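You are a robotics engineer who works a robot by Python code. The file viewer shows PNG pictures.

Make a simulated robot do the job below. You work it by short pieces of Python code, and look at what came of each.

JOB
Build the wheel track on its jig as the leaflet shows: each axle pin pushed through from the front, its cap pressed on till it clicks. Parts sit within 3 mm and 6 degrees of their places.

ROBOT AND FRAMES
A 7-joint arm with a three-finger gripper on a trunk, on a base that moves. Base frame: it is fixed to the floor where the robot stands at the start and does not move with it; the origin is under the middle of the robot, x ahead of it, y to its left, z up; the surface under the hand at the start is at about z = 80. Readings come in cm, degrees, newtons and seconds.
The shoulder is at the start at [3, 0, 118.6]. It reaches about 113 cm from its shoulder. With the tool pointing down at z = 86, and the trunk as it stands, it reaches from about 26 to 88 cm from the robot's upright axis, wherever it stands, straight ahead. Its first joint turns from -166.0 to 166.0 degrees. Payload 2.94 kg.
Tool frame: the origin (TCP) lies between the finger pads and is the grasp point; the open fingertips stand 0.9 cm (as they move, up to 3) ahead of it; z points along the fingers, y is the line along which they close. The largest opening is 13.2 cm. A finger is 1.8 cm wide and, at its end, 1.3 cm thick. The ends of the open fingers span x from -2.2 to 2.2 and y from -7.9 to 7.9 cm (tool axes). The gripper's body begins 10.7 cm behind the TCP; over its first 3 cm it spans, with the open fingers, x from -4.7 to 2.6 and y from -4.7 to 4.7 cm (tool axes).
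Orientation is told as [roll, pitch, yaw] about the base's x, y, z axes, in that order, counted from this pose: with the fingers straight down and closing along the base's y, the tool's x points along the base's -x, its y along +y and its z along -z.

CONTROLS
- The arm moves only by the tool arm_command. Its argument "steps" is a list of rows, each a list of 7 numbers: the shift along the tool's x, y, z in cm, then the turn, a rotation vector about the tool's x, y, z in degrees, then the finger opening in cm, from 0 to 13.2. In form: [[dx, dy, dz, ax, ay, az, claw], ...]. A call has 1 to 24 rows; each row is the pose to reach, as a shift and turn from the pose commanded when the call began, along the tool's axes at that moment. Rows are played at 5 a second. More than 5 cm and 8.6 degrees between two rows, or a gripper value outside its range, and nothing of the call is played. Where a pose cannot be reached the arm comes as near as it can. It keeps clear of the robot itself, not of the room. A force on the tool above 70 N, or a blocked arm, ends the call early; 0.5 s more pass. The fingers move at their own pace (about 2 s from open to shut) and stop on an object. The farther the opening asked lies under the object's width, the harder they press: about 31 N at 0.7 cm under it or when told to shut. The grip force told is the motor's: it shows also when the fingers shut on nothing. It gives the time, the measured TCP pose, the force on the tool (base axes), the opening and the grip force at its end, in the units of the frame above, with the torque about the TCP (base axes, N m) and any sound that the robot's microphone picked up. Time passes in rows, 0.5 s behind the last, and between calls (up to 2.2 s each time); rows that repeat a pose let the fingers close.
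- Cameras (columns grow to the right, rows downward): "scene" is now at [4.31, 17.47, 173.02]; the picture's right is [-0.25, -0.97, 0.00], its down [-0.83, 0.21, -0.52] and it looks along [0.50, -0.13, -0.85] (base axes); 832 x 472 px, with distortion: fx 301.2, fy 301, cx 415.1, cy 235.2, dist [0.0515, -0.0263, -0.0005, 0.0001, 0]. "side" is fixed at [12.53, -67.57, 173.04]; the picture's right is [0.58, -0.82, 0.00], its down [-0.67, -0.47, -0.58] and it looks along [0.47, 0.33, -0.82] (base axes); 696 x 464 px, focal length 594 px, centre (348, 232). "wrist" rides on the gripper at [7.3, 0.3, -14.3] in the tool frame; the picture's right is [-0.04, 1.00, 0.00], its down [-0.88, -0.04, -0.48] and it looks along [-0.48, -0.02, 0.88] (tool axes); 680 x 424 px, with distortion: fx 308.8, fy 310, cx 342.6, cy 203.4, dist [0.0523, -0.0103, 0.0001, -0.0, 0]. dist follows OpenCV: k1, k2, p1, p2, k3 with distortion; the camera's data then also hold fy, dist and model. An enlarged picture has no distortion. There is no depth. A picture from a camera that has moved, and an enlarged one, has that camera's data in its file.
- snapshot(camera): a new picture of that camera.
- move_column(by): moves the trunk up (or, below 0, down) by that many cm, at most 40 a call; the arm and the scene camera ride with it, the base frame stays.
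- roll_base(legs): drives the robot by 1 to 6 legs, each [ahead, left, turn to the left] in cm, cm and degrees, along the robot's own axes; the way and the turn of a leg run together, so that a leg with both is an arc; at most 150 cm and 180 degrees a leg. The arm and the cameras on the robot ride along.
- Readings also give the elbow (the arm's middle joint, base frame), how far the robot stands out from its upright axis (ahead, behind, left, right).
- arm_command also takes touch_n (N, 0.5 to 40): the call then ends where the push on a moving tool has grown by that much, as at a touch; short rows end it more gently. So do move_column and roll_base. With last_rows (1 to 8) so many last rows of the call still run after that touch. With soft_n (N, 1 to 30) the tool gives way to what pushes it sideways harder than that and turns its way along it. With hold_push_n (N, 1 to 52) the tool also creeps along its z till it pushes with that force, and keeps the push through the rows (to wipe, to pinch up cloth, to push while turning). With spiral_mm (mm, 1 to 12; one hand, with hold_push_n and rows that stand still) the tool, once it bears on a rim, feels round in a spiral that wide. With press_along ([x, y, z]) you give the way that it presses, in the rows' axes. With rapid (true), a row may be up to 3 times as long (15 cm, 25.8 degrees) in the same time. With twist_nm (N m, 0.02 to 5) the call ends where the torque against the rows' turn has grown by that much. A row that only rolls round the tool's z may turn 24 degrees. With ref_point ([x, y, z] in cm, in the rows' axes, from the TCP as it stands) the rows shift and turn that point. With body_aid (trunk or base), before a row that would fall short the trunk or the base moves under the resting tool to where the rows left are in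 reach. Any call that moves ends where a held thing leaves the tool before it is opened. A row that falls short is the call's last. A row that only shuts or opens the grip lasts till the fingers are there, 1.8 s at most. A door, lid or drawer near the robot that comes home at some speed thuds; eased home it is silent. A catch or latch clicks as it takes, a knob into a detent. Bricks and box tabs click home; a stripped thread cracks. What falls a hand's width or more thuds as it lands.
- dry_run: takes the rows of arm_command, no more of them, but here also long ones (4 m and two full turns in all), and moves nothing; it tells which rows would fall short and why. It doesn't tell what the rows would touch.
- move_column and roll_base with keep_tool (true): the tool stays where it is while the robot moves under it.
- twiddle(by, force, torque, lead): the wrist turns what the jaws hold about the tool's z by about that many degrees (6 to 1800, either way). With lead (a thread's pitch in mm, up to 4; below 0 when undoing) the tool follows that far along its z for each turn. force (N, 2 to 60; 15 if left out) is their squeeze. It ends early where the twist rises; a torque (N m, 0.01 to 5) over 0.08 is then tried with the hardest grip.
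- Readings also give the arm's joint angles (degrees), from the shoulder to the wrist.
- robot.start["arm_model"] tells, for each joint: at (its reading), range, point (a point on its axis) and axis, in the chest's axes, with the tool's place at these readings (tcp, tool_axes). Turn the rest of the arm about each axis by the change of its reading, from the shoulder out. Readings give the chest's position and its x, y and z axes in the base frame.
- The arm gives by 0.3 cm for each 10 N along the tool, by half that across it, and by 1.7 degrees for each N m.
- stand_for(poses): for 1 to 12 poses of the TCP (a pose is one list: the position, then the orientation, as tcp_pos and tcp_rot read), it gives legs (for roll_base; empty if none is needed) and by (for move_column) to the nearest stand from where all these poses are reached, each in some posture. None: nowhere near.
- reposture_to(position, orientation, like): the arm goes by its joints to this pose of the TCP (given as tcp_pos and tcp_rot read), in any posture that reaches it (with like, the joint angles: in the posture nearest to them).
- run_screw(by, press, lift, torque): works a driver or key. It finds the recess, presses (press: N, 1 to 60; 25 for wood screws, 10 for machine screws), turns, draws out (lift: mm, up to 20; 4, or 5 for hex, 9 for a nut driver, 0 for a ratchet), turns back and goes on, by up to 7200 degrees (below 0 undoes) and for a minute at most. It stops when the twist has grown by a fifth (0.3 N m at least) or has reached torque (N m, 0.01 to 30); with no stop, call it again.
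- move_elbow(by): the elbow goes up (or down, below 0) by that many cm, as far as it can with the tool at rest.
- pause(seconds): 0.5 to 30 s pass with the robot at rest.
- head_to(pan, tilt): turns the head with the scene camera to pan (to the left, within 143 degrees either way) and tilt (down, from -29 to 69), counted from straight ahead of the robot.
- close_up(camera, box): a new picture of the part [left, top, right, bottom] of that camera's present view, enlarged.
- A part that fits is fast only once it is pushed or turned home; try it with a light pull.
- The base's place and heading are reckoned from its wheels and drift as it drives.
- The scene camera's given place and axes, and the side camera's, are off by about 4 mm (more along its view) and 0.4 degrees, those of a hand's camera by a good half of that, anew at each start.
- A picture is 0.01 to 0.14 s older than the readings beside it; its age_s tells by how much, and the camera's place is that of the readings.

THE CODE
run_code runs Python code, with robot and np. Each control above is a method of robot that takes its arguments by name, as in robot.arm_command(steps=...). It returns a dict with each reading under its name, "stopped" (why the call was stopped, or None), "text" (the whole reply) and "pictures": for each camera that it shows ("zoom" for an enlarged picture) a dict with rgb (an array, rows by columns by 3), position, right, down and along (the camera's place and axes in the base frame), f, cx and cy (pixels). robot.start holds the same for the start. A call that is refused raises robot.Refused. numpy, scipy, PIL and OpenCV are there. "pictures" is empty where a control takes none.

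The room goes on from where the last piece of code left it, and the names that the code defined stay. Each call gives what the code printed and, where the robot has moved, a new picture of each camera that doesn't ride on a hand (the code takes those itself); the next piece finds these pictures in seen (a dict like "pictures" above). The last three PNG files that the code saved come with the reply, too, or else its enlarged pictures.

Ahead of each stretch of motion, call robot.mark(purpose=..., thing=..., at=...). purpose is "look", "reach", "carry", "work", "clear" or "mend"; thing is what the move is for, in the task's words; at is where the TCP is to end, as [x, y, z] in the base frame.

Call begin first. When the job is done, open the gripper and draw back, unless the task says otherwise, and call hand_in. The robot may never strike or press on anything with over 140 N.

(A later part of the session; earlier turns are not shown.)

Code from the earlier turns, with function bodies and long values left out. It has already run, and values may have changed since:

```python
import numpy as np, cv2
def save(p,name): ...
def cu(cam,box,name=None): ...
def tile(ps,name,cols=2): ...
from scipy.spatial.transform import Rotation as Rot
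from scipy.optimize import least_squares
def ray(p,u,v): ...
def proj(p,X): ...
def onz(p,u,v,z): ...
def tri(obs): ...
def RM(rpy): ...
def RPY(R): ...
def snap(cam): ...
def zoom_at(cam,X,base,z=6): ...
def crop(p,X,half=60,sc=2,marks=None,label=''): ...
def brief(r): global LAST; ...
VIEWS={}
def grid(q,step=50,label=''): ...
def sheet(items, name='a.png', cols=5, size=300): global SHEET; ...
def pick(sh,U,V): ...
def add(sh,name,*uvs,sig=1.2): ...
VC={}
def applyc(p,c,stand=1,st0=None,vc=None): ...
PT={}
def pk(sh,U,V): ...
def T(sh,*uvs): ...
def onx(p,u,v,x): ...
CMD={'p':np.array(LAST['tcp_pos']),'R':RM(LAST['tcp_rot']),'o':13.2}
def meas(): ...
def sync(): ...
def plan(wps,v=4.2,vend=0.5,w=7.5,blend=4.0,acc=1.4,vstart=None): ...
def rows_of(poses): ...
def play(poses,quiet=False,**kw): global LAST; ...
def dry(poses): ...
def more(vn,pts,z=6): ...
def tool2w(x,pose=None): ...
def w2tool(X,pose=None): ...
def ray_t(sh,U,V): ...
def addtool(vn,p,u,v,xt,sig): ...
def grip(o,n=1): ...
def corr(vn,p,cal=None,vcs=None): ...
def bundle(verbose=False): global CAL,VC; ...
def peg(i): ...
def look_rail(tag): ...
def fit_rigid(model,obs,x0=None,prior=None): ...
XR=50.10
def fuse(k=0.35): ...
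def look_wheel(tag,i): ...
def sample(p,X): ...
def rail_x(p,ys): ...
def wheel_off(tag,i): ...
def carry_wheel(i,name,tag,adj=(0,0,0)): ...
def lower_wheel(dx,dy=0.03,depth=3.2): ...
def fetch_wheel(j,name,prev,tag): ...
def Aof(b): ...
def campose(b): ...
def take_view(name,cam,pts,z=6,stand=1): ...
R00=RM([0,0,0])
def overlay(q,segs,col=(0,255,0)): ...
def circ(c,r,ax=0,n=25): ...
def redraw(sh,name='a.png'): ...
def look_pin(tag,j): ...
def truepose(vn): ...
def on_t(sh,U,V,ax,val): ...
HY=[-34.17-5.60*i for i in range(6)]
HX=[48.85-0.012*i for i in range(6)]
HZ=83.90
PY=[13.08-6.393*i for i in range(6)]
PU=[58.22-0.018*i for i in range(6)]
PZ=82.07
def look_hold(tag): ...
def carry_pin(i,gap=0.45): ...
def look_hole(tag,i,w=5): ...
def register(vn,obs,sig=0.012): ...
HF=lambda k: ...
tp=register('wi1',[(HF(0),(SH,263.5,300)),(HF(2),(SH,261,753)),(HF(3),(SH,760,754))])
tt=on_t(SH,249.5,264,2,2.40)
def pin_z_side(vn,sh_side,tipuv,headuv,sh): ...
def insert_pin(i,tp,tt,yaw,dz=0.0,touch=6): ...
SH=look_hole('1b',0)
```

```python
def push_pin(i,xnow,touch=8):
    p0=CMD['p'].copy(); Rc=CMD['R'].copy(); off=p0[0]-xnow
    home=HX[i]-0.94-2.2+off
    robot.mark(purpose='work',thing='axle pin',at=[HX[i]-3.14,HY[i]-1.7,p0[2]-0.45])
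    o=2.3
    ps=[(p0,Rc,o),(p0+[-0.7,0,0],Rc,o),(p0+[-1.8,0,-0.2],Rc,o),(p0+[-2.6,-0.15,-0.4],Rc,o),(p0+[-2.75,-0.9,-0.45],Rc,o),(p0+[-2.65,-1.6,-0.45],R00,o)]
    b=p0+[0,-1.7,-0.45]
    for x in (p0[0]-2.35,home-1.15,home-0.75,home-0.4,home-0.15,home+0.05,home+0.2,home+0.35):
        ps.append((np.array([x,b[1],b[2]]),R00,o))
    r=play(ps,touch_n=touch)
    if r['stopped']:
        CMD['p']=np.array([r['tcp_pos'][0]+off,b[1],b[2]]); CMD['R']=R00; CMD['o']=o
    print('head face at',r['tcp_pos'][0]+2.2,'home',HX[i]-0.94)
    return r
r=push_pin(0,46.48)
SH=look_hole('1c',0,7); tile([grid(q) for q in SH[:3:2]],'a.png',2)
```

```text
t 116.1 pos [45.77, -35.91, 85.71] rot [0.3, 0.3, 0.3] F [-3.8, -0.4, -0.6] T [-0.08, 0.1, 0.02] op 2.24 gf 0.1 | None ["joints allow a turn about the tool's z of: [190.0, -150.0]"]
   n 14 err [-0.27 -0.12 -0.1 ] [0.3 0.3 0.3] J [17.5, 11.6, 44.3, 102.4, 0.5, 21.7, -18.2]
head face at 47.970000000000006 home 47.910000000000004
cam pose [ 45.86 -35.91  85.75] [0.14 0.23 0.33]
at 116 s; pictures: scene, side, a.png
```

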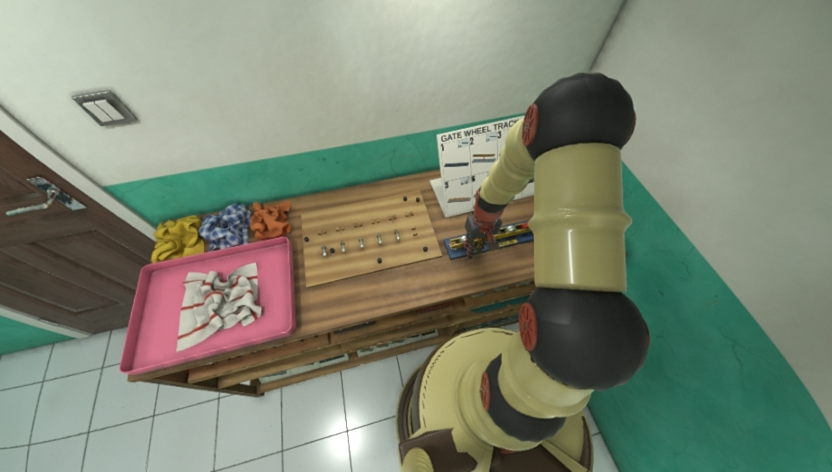

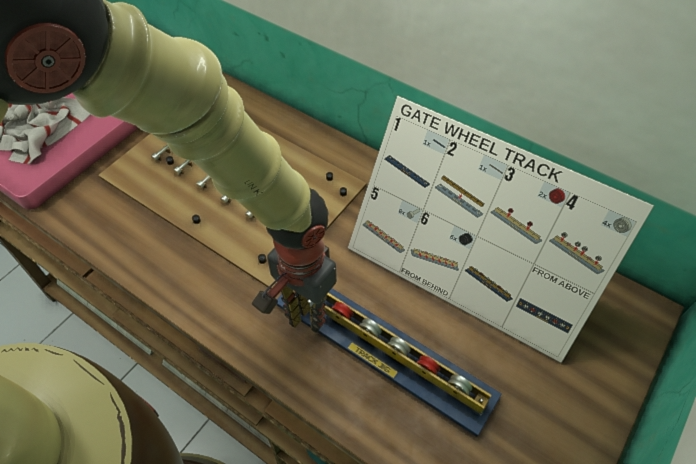

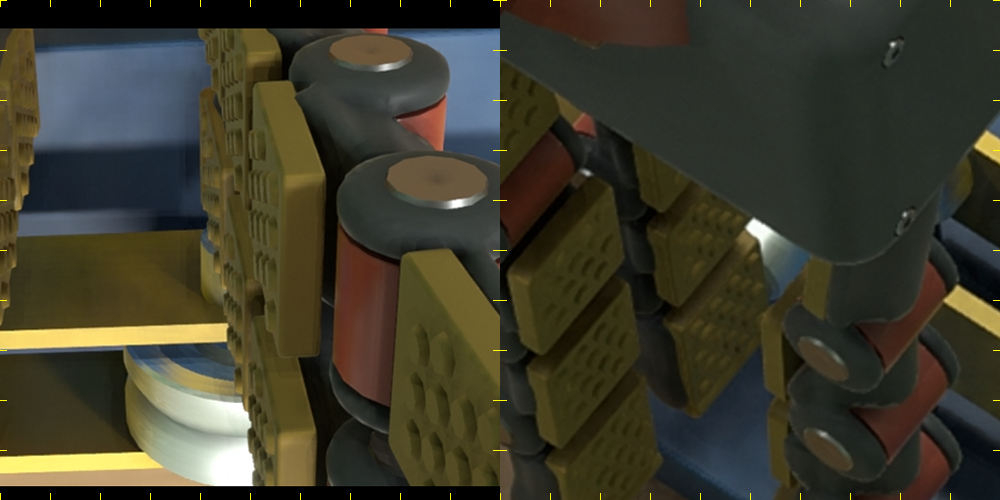

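```python
def fetch_pin(j,tag):
    p0=CMD['p'].copy(); g=np.array([PU[j]-1.06,PY[j]+0.05,PZ+2.39])+BOFF(j)
    robot.mark(purpose='reach',thing='axle pin',at=list(g))
    wps=[(p0+[-1.5,0,0.6],R00,2.3),(p0+[-1.5,1.5,4.5],R00,2.3)]
    if p0[1]<-42: wps.append((np.array([47,-28,91.0]),R00,2.3))
    ps=plan(wps+[(g+[0,0,5],R00,2.3),(g,R00,2.3)],v=4.6,vend=0.45,acc=1.3,blend=3)
    r=play(ps); assert not r['stopped']
    X=np.array([PU[j]+1.2,PY[j],PZ]); V=take_view('wp'+tag,'wrist',{'pin':X},z=3.5); print('cam pose',V['pos'],RPY(V['R']))
    nb=[k for k in (j-2,j+2,j-3,j+3) if 0<=k<6][:2]
    more('wp'+tag,{'n%d'%k:[59.7,PY[k],PZ] for k in nb},z=5)
    return sheet([('wp'+tag,'pin',X,6)]+[('wp'+tag,'n%d'%k,[59.7,PY[k],PZ],5) for k in nb if 'n%d'%k in V['pics']],'a.png',cols=3,size=500)
BOFF=lambda j:np.zeros(3)
SH=fetch_pin(4,'2')
def look_rail_side(ks,name='b.png',w=7,size=400):
    more('s',{'hole%d'%i:[XR,HY[i],HZ] for i in ks})
    return sheet([('s','hole%d'%i,[XR,HY[i],HZ],w) for i in ks],name,cols=min(3,len(ks)),size=size)
SHs=look_rail_side([0],size=500)
```

```text
t 119.5 pos [56.95, -12.59, 84.38] rot [0.1, 0.0, 0.2] F [0.1, 0.2, -0.1] T [0.01, -0.03, 0.03] op 2.24 gf 0.1 | None ["joints allow a turn about the tool's z of: [160.0, -180.0]"]
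   n 12 err [-0.14 -0.15 -0.08] [0.1 0.  0.2] J [-10.4, 23.4, 39.3, 88.4, 0.3, 28.7, 9.9]
cam pose [ 57.17 -12.56  84.44] [-0.03 -0.03  0.39]
at 120 s; pictures: scene, side, a.png, b.png
```

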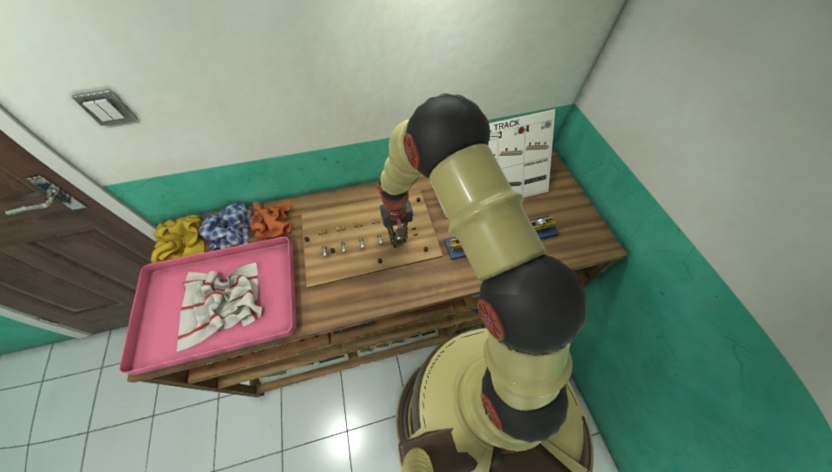

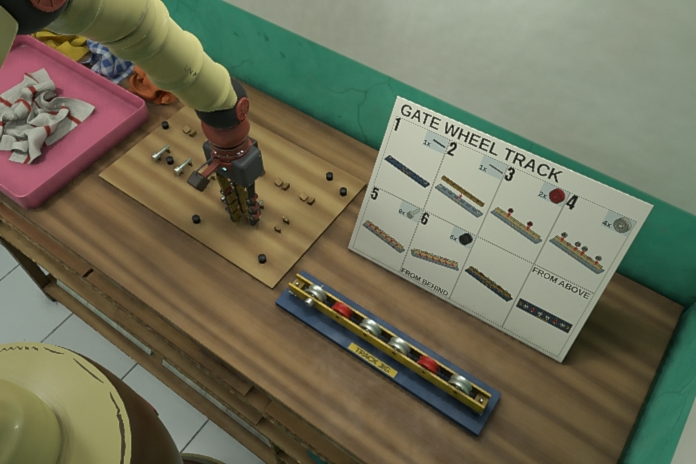

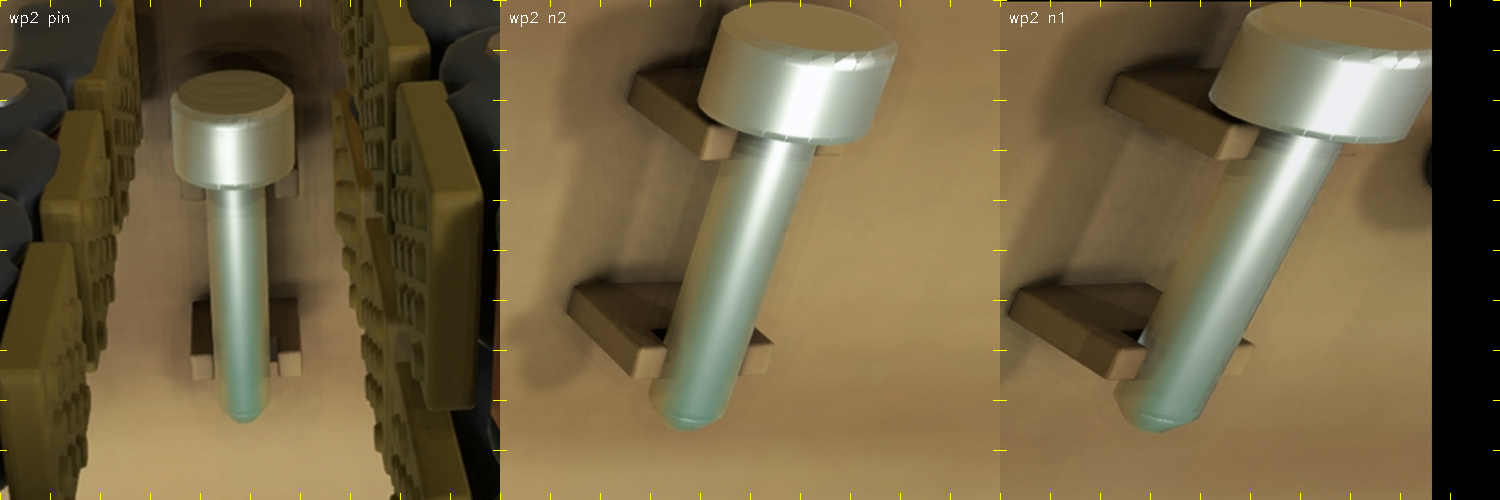

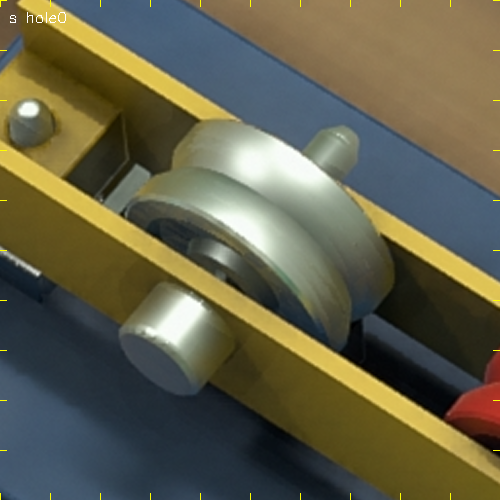

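```python
def post(j,k):
    a,b=PT['post0'+k],PT['post5'+k]; return a+(b-a)*j/5
def grip_pin(j,tag,obs):
    tp=register('wp'+tag,[(post(jj,k),(SH,u,v)) for jj,k,u,v in obs])
    want=np.array([PU[j]-1.06,PY[j]+0.055,PZ+2.39]); d=want-tp[0]; print('true',tp[0],RPY(tp[1]),'d',d,'true-cmd',tp[0]-CMD['p'])
    d[2]=0 if abs(d[2])<0.12 else d[2]; d[0]=0 if abs(d[0])<0.06 else d[0]
    q=CMD['p']+d
    r=play(([(q,R00,CMD['o'])] if np.abs(d).max()>0.15 else [])+[(q,R00,0.4)])
    assert 1.25<r['opening']<1.5
    CMD['p']=tp[0]+d          # re-anchor the chain on the seen pose
    return CMD['p'][2]-PZ
ZT=grip_pin(4,'2',[(4,'BR',202,368),(4,'BL',290,363),(2,'BR',649,362),(2,'FR',718,143),(1,'BR',1130,363),(1,'FR',1239,142)]); print('ZT',ZT)
PINT=np.array([-4.61,-0.12,ZT-0.04])
r=carry_pin(1)
SH=look_hole('2',1)
```

```text
reg [-0.06  0.11 -0.03  0.05  0.01 -0.13] res 1.8
true [ 57.11 -12.45  84.41] [ 0.01 -0.02  0.26] d [-0.03  0.01  0.05] true-cmd [ 0.03 -0.01 -0.05]
t 120.5 pos [56.93, -12.53, 84.54] rot [0.2, 0.0, 0.2] F [-1.0, 1.8, 0.3] T [0.05, -0.02, 0.0] op 1.41 gf 28.3 | None ["joints allow a turn about the tool's z of: [160.0, -180.0]"]
   n 1 err [-0.16 -0.1   0.08] [0.2 0.  0.2] J [-10.4, 23.3, 39.3, 88.4, 0.5, 28.7, 9.7]
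ZT 2.342303633308262
t 124.3 pos [43.86, -39.68, 86.2] rot [0.1, 0.1, 0.2] F [-0.1, 0.8, -0.7] T [0.01, 0.01, -0.02] op 1.41 gf 28.4 | None ["joints allow a turn about the tool's z of: [190.0, -150.0]"]
   n 14 err [ 0.08 -0.03 -0.  ] [0.1 0.1 0.2] J [23.1, 10.5, 44.5, 103.4, 0.4, 21.5, -23.7]
cam pose [ 43.87 -39.68  86.1 ] [0.13 0.08 0.3 ]
at 124 s; pictures: scene, side, a.png
```

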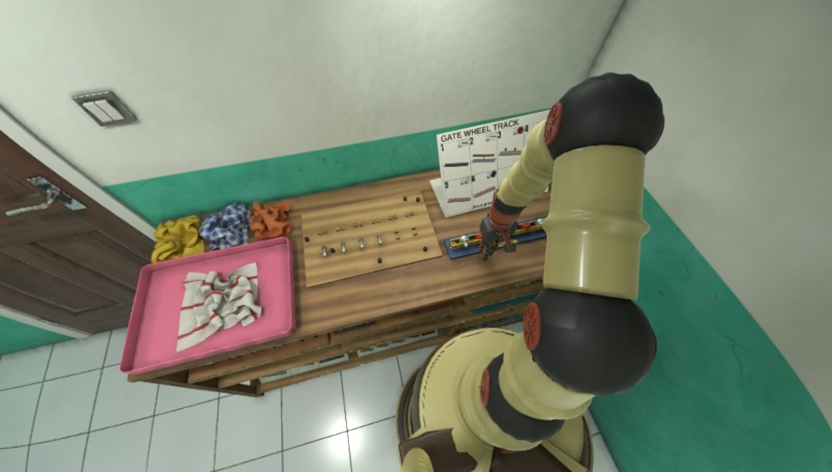

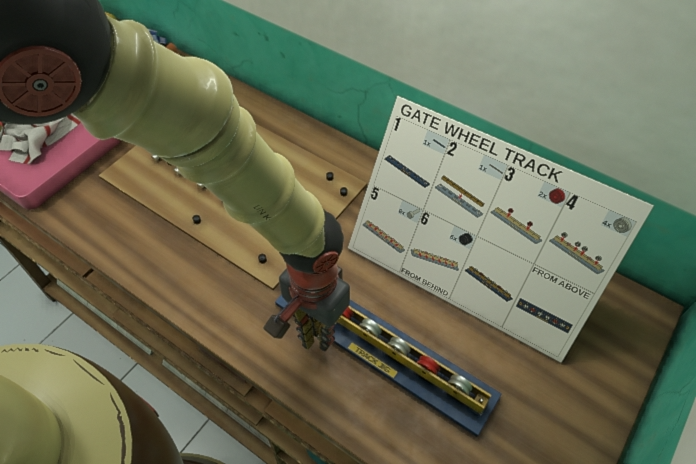

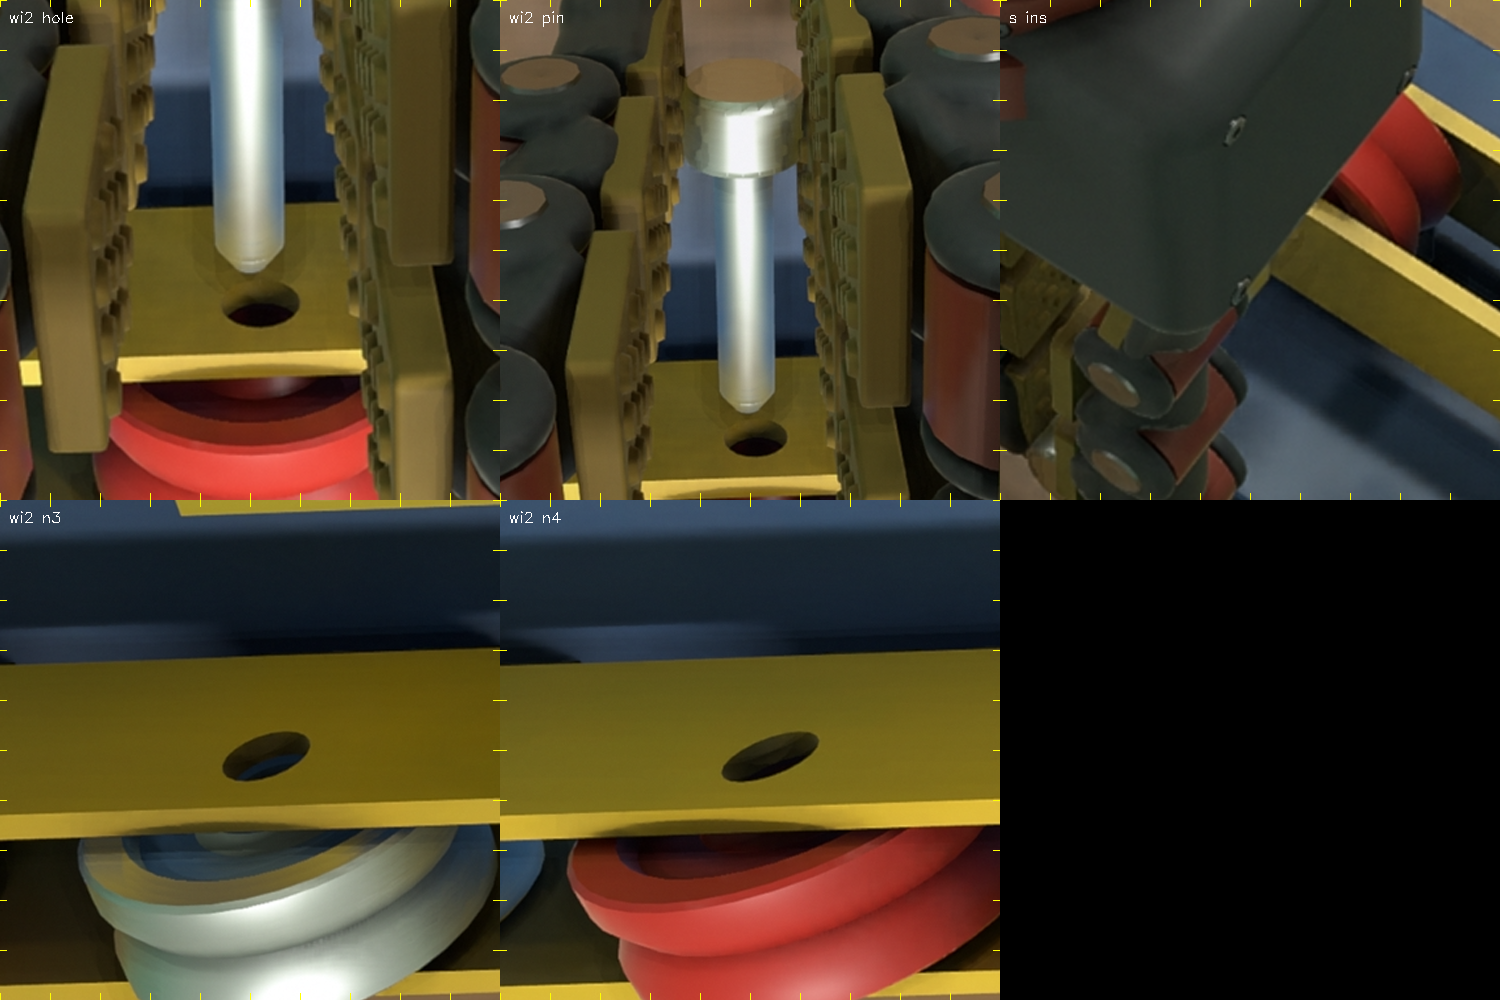

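```python
def do_pin(i,tag,holes,tipuv,headuv):
    tp=register('wi'+tag,[(HF(k),(SH,u,v)) for k,u,v in holes]); zt=PINT[2]
    tt=on_t(SH,*tipuv,2,zt); hh=on_t(SH,*headuv,2,zt); ax=tp[1]@(tt-hh)
    yaw=-np.degrees(np.arctan2(ax[1],ax[0])); print('true',tp[0],'true-cmd',tp[0]-CMD['p'],'tip',tt,'head',hh,'len',np.linalg.norm(ax).round(2),'yaw',round(yaw,1))
    assert abs(yaw)<4 and 4.4<np.linalg.norm(ax)<4.75
    r=insert_pin(i,tp,tt,yaw); assert not r['stopped']
    r=push_pin(i,HX[i]-2.37)
    assert r['tcp_pos'][0]+2.2>HX[i]-0.94-0.2
do_pin(1,'2',[(1,260.5,304),(3,266,756),(4,770,757)],(249.5,269),(744,79))
SH=fetch_pin(3,'3'); SHs=look_rail_side([1])
```

```text
reg [-0.13 -0.08  0.07 -0.   -0.   -0.07] res 0.4
true [ 43.75 -39.76  86.18] true-cmd [-0.03 -0.11 -0.02] tip [-4.68 -0.13  2.3 ] head [-0.12  0.02  2.3 ] len 4.56 yaw 1.7
shift [-0.   -0.04  0.03] travel 2.722978388939765
t 126.4 pos [46.37, -39.8, 86.23] rot [0.0, -0.2, 1.8] F [0.2, 0.5, 0.7] T [0.04, 0.02, 0.02] op 1.41 gf 28.6 | None ["joints allow a turn about the tool's z of: [190.0, -140.0]"]
   n 9 err [-0.13 -0.11 -0.  ] [ 0.01 -0.2   0.07] J [21.9, 12.8, 43.4, 100.3, 0.5, 23.1, -24.1]
t 130.6 pos [45.8, -41.6, 85.65] rot [0.2, 0.0, 0.4] F [-5.0, 0.6, 3.8] T [0.04, 0.06, 0.04] op 2.33 gf 0.3 | None ["joints allow a turn about the tool's z of: [190.0, -140.0]"]
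   n 14 err [-0.28 -0.21 -0.13] [0.2 0.  0.4] J [24.1, 13.5, 43.5, 99.7, 0.6, 23.2, -25.0]
head face at 48.0 home 47.898
t 134.5 pos [57.06, -6.08, 84.39] rot [0.1, -0.3, 0.2] F [0.0, -0.1, 0.1] T [0.01, 0.03, -0.01] op 2.33 gf 0.0 | None ["joints allow a turn about the tool's z of: [150.0, -180.0]"]
   n 15 err [-0.05 -0.03 -0.07] [ 0.1 -0.3  0.2] J [-16.8, 24.9, 38.5, 86.2, 0.2, 30.0, 16.4]
cam pose [57.18 -5.99 84.51] [ 0.11 -0.13  0.29]
at 135 s; pictures: scene, side, a.png, b.png
```

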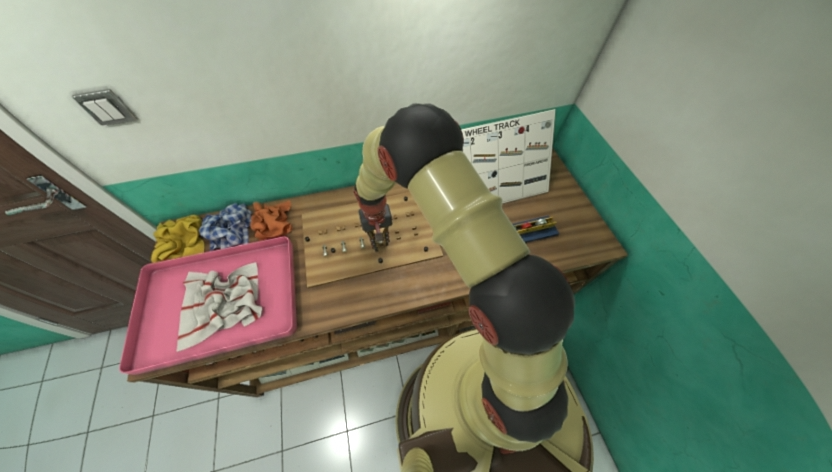

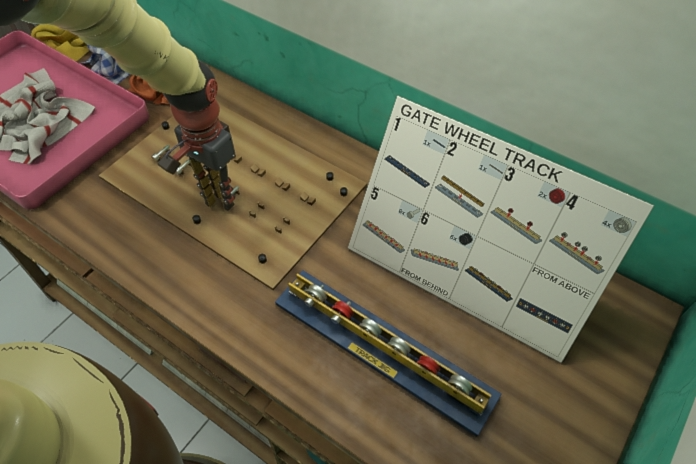

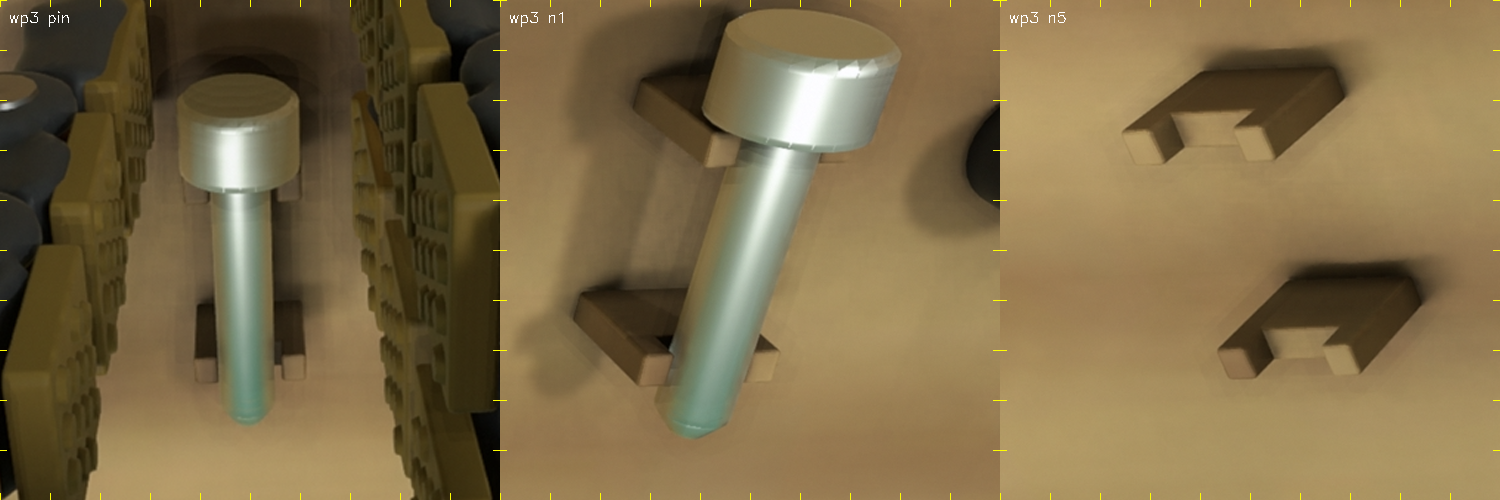

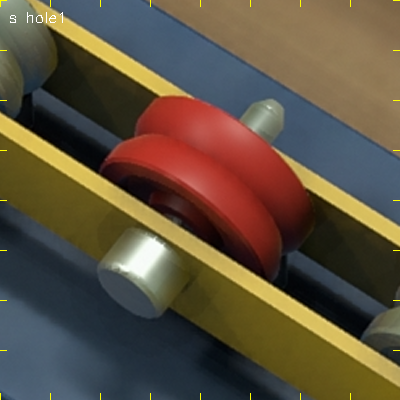

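```python
RI=RM([0,0,1.35])
def carry_pin(i,gap=0.45):
    p0=CMD['p'].copy(); pre=np.array([HX[i]-gap,HY[i]+0.08,HZ])-RI@PINT
    robot.mark(purpose='carry',thing='axle pin',at=list(pre))
    wps=[(p0+[0,0,5.0],R00,0.4),(np.array([43.0,-30,90.0]),RI,0.4),(pre+[-0.7,2.5,2.2],RI,0.4),(pre+[-0.5,0,0.3],RI,0.4),(pre,RI,0.4)]
    return play(plan(wps,v=4.4,vend=0.35,acc=1.1,vstart=0.5))
def look_hole(tag,i,w=5):
    X=np.array([HX[i]-0.6,HY[i],HZ]); V=take_view('wi'+tag,'wrist',{'pin':tool2w([-2.6,0,2.4])},z=3.5)
    nb=[k for k in (i+2,i+3,i-2,i-3) if 0<=k<6][:2]
    more('wi'+tag,{'n%d'%k:[HX[k],HY[k],HZ] for k in nb},z=5)
    its=[('wi'+tag,'pin',tool2w([-2.6,0,2.4],(V['pos'],V['R'])),6.3)]+[('wi'+tag,'n%d'%k,[HX[k],HY[k],HZ],w) for k in nb if 'n%d'%k in V['pics']]
    return sheet(its,'a.png',cols=3,size=500)
ZT=grip_pin(3,'3',[(3,'BR',206,371),(3,'BL',294,367),(1,'BR',655,369),(1,'FR',723,149),(5,'BR',1238,362),(5,'BL',1343,359),(5,'FR',1144,147),(5,'FL',1255,143)]); print('ZT',ZT)
PINT=np.array([-4.65,-0.12,ZT-0.04])
r=carry_pin(2)
SH=look_hole('3',2)
```

```text
reg [-0.1   0.06 -0.02 -0.05  0.02 -0.11] res 1.7
true [57.08 -5.93 84.49] [ 0.05 -0.1   0.18] d [ 0.02 -0.12 -0.03] true-cmd [-0.02  0.12  0.03]
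t 135.2 pos [56.98, -6.25, 84.6] rot [0.0, -0.2, 0.2] F [0.4, 1.6, -0.2] T [-0.03, -0.01, -0.01] op 1.38 gf 10.5 | None ["joints allow a turn about the tool's z of: [150.0, -180.0]"]
   n 1 err [-0.13 -0.08  0.14] [ 0.  -0.2  0.2] J [-16.7, 24.9, 38.5, 86.2, 0.1, 30.0, 16.5]
ZT 2.418799852608956
t 139.6 pos [43.7, -45.47, 86.19] rot [0.0, -0.2, 1.2] F [0.9, 0.0, -0.1] T [0.01, 0.0, -0.01] op 1.38 gf 24.5 | None ["joints allow a turn about the tool's z of: [200.0, -140.0]"]
   n 17 err [-0.02 -0.19 -0.09] [ 0.   -0.2  -0.15] J [29.7, 12.8, 43.4, 100.2, 0.4, 23.2, -31.2]
at 140 s; pictures: scene, side, a.png
```

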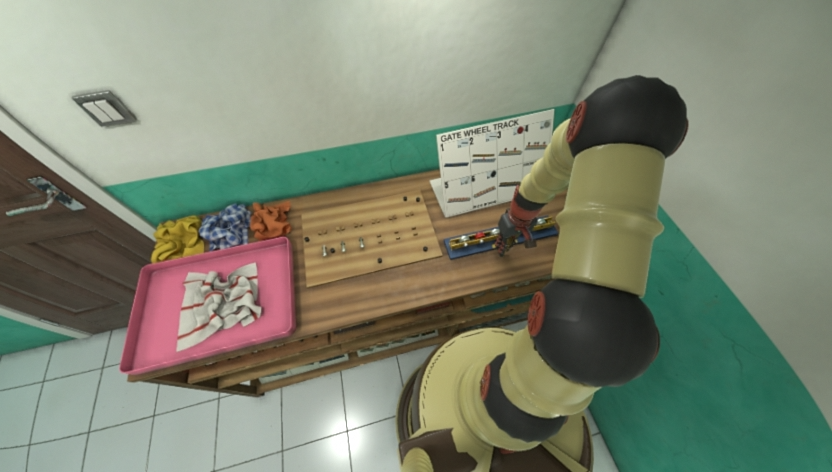

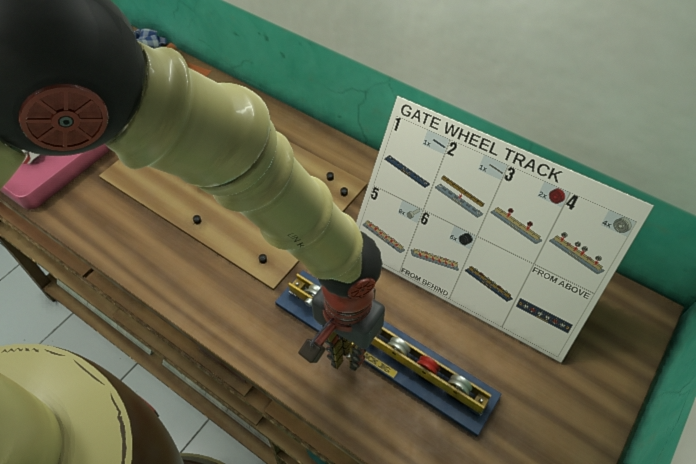

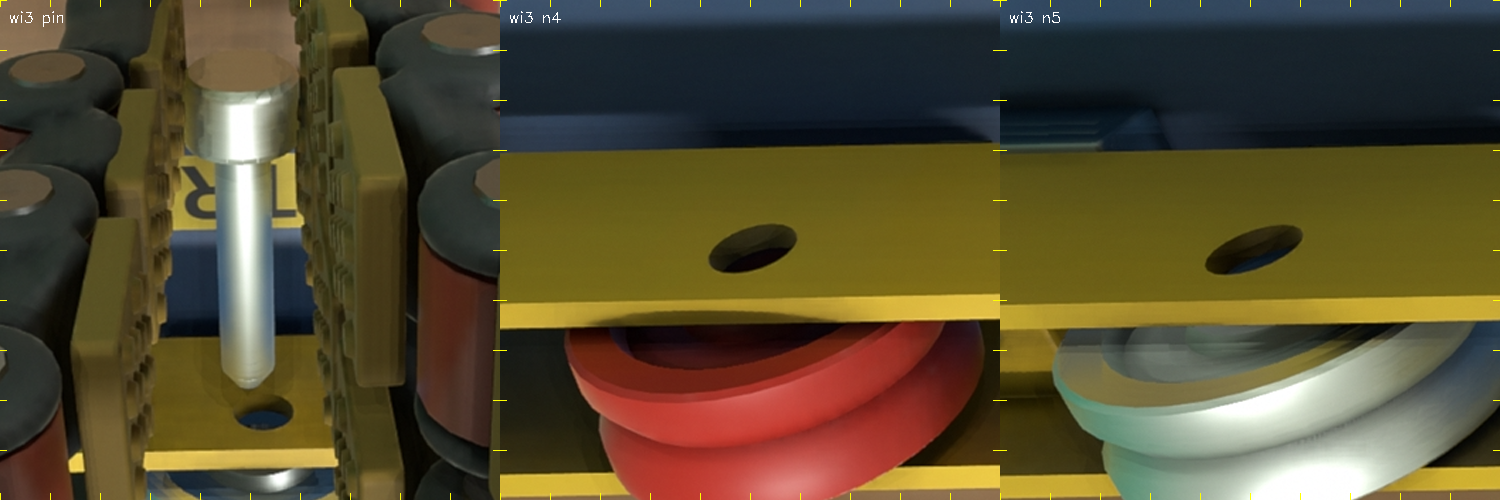

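```python
def grip_pin(j,tag,obs):
    tp=register('wp'+tag,[(post(jj,k),(SH,u,v)) for jj,k,u,v in obs])
    want=np.array([PU[j]-1.06,PY[j]+0.055,PZ+2.39]); d=want-tp[0]; print('true',tp[0],RPY(tp[1]),'d',d,'true-cmd',tp[0]-CMD['p'])
    d[2]=0 if abs(d[2])<0.1 else d[2]; d[0]=0 if abs(d[0])<0.06 else d[0]; d[1]=0 if abs(d[1])<0.04 else d[1]
    q=CMD['p']+d
    r=play(([(q,R00,CMD['o'])] if np.any(d) else [])+[(q,R00,0.4)])
    assert 1.25<r['opening']<1.5
    CMD['p']=tp[0]+d
    return CMD['p'][2]-PZ
do_pin(2,'3',[(2,263.5,412),(4,753,248.5),(5,1254,250)],(248.5,386),(243,73))
SH=fetch_pin(2,'4'); SHs=look_rail_side([2])
```

```text
reg [-0.    0.01  0.06  0.05 -0.01 -0.08] res 0.7
true [ 43.74 -45.55  86.22] true-cmd [ 0.01 -0.28 -0.06] tip [-4.67 -0.1   2.38] head [-0.16  0.02  2.38] len 4.52 yaw 0.3
shift [0.   0.17 0.05] travel 2.71670898092799
t 141.8 pos [46.49, -45.31, 86.28] rot [0.0, -0.1, 1.7] F [-0.7, -0.8, -0.1] T [-0.02, -0.01, -0.02] op 1.38 gf 24.5 | None ["joints allow a turn about the tool's z of: [200.0, -140.0]"]
   n 9 err [ 0.05 -0.2  -0.05] [ 0.   -0.1   0.01] J [27.9, 15.1, 42.2, 97.1, 0.3, 25.3, -29.8]
t 145.9 pos [45.77, -46.95, 85.69] rot [0.3, 0.1, 0.4] F [-4.3, -0.7, 1.3] T [-0.03, 0.12, 0.07] op 2.24 gf 0.1 | None ["joints allow a turn about the tool's z of: [200.0, -140.0]"]
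   n 14 err [-0.25 -0.14 -0.19] [0.3 0.1 0.4] J [30.0, 16.2, 42.2, 96.2, 0.5, 25.5, -30.8]
head face at 47.970000000000006 home 47.886
t 150.4 pos [56.95, 0.15, 84.46] rot [0.1, 0.0, 0.4] F [-0.1, 0.0, -1.0] T [0.02, -0.03, -0.03] op 2.24 gf 0.0 | None ["joints allow a turn about the tool's z of: [150.0, -190.0]"]
   n 17 err [-0.17 -0.19  0.  ] [0.1 0.  0.4] J [-22.7, 27.4, 37.2, 83.1, 0.2, 32.0, 22.2]
cam pose [57.1   0.24 84.47] [ 0.02 -0.04  0.25]
at 150 s; pictures: scene, side, a.png, b.png
```

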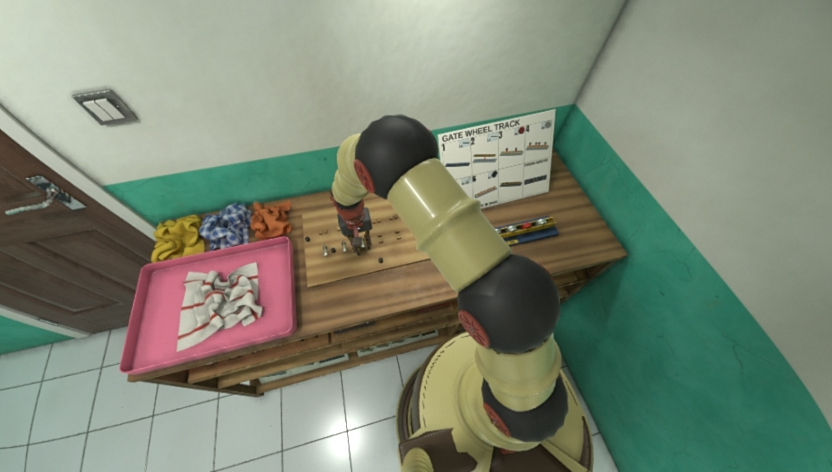

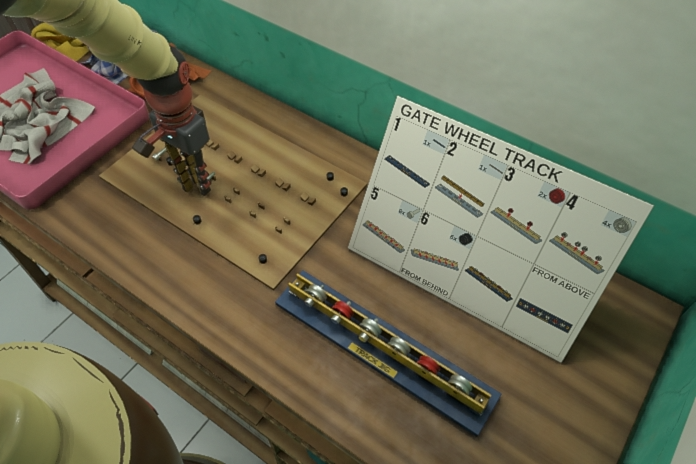

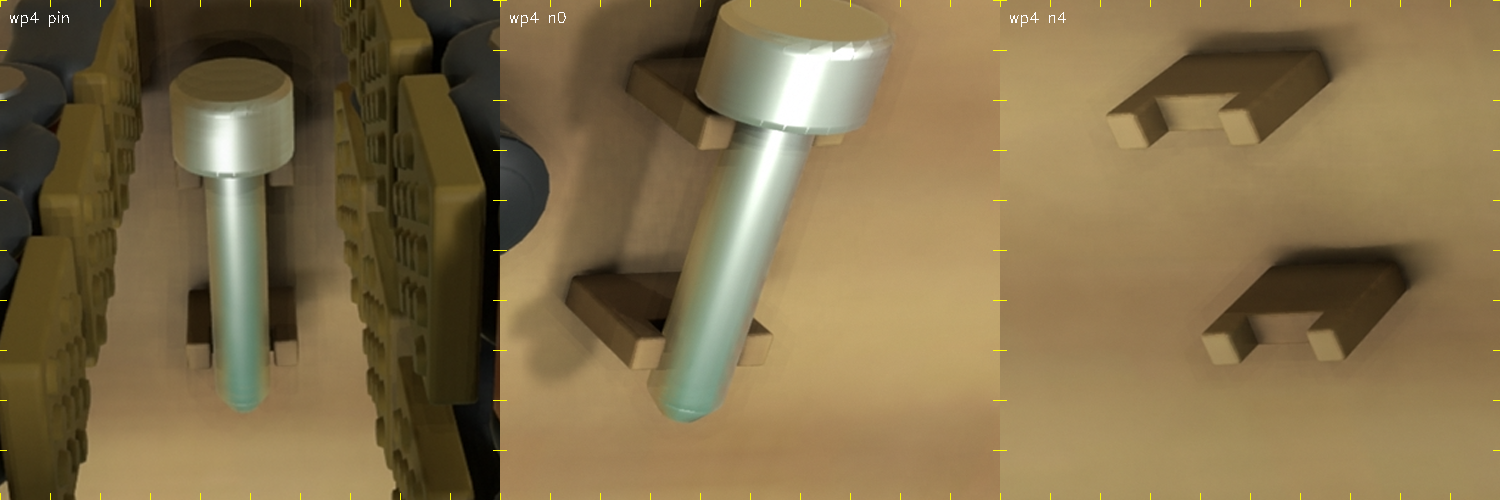

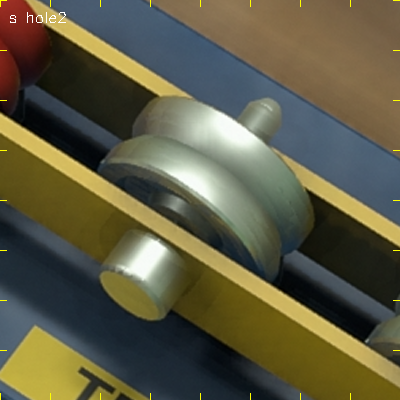

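```python
SHp4=SH
more('s',{'bc1n':PT['bc1'],'bc2n':PT['bc2'],'jn':PT['jBL']})
SHb=sheet([('s','bc1n',PT['bc1'],4),('s','bc2n',PT['bc2'],4),('s','jn',PT['jBL'],4)],'a.png',cols=3,size=300)
SH=SHp4
```

```text
at 150 s; pictures: a.png
```

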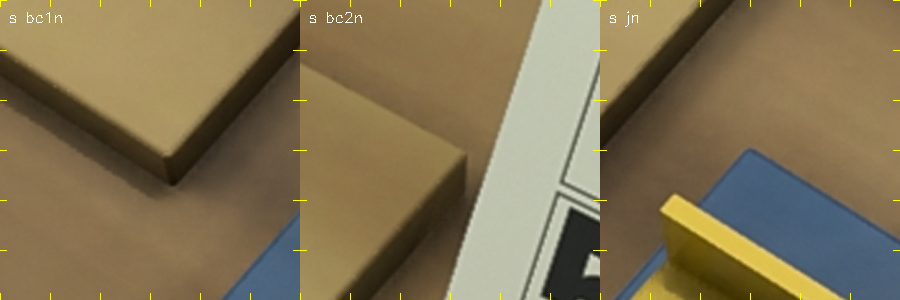

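```python
zb=PT['bc1'][2]
b1=onz(*pk(SHb,169,158),zb); b2=onz(*pk(SHb,466,155),zb); print(b1-PT['bc1'],b2-PT['bc2'])
def board_tf(b1,b2):
    v0=(PT['bc2']-PT['bc1'])[:2]; v1=(b2-b1)[:2]; a=np.arctan2(v1[1],v1[0])-np.arctan2(v0[1],v0[0]); Q=Rot.from_euler('z',a).as_matrix()
    c0=(PT['bc1']+PT['bc2'])/2; c1=(b1+b2)/2; print('board turn',np.degrees(a))
    return lambda X:Q@(np.array(X)-c0)+c1
BT=board_tf(b1,b2)
def post(j,k):
    a,b=PT['post0'+k],PT['post5'+k]; return BT(a+(b-a)*j/5)
def pinpos(j): return BT([PU[j],PY[j],PZ])
BOFF=lambda j:pinpos(j)-np.array([PU[j],PY[j],PZ])+[0,0.05,0]
def grip_pin(j,tag,obs):
    tp=register('wp'+tag,[(post(jj,k),(SH,u,v)) for jj,k,u,v in obs])
    want=pinpos(j)+[-1.06,0.10,2.39]; d=want-tp[0]; print('true',tp[0],RPY(tp[1]),'d',d,'true-cmd',tp[0]-CMD['p'])
    d[2]=0 if abs(d[2])<0.1 else d[2]; d[0]=0 if abs(d[0])<0.06 else d[0]; d[1]=0 if abs(d[1])<0.03 else d[1]
    q=CMD['p']+d
    r=play(([(q,R00,CMD['o'])] if np.any(d) else [])+[(q,R00,0.4)])
    assert 1.25<r['opening']<1.5
    CMD['p']=tp[0]+d
    return CMD['p'][2]-PZ
ZT=grip_pin(2,'4',[(2,'BR',198,356),(2,'BL',286,352),(0,'BR',648,353),(0,'FR',715,132),(4,'BR',1221,348),(4,'BL',1327,345),(4,'FR',1128,131),(4,'FL',1239,127)]); print('ZT',ZT)
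PINT=np.array([-4.65,-0.12,ZT-0.04])
r=carry_pin(3)
SH=look_hole('4',3)
```

```text
[ 0.05 -0.28  0.  ] [ 0.05 -0.22  0.  ]
board turn 0.11542460937486465
reg [ 0.1  -0.11  0.    0.01  0.01  0.01] res 1.0
true [57.2   0.14 84.47] [ 0.03 -0.03  0.26] d [-0.08 -0.   -0.01] true-cmd [ 0.08 -0.21  0.01]
t 151.5 pos [56.95, 0.2, 84.49] rot [0.2, 0.1, -0.1] F [0.2, 1.8, 0.3] T [0.07, 0.01, 0.06] op 1.36 gf 28.9 | None ["joints allow a turn about the tool's z of: [150.0, -190.0]"]
   n 2 err [-0.09 -0.14  0.03] [ 0.2  0.1 -0.1] J [-22.6, 27.4, 37.1, 83.1, 0.4, 32.0, 22.5]
ZT 2.4009325274295037
t 156.3 pos [43.57, -50.89, 86.07] rot [0.2, -0.3, 1.5] F [-0.6, 0.2, -0.7] T [0.02, 0.0, 0.0] op 1.39 gf 28.7 | None ["joints allow a turn about the tool's z of: [210.0, -130.0]"]
   n 19 err [-0.14 -0.01 -0.19] [ 0.21 -0.29  0.15] J [35.3, 15.6, 42.2, 96.2, 1.0, 25.7, -37.6]
at 156 s; pictures: scene, side, a.png
```

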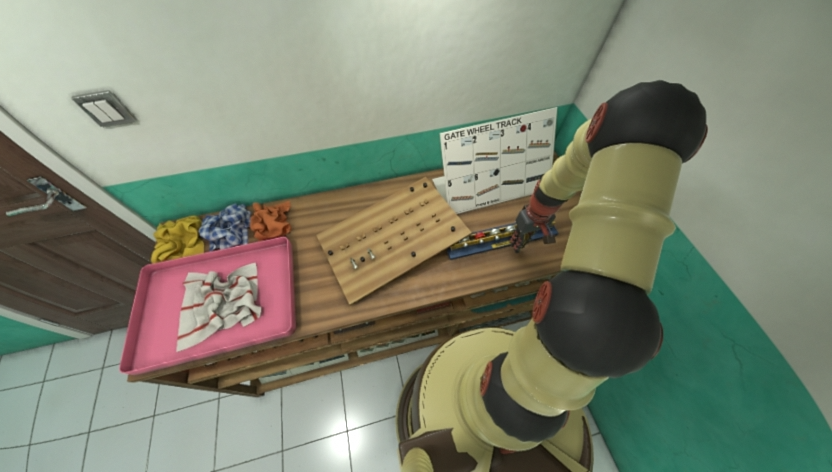

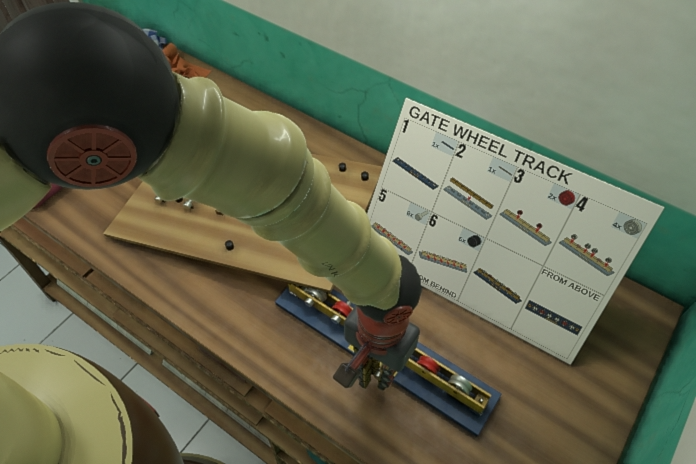

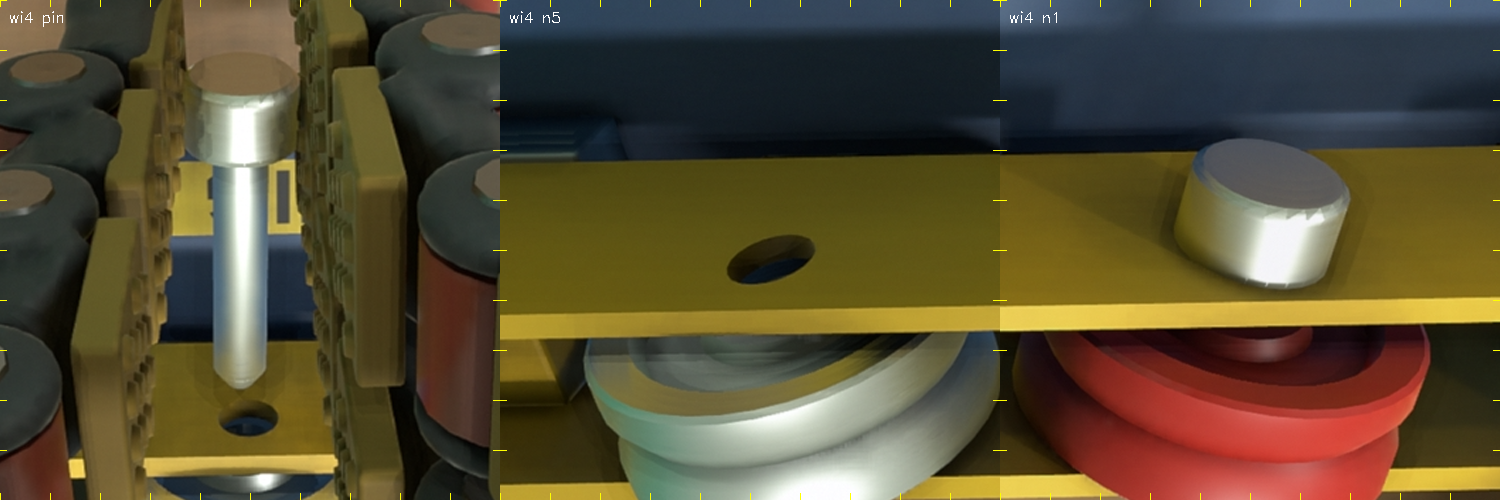

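```python
SHi4=SH
c=cu('scene',[305,150,505,310],'a.png'); Cm=c
s1=cu('side',[270,225,390,325]); s2=cu('side',[300,130,420,230]); s3=cu('side',[95,170,255,280]); c2=cu('scene',[430,205,500,265]); tile([s1,s2,s3,c2],'b.png')
save(VIEWS['wi4']['base'],'c.png')
```

```text
at 156 s; pictures: a.png, b.png, c.png
```

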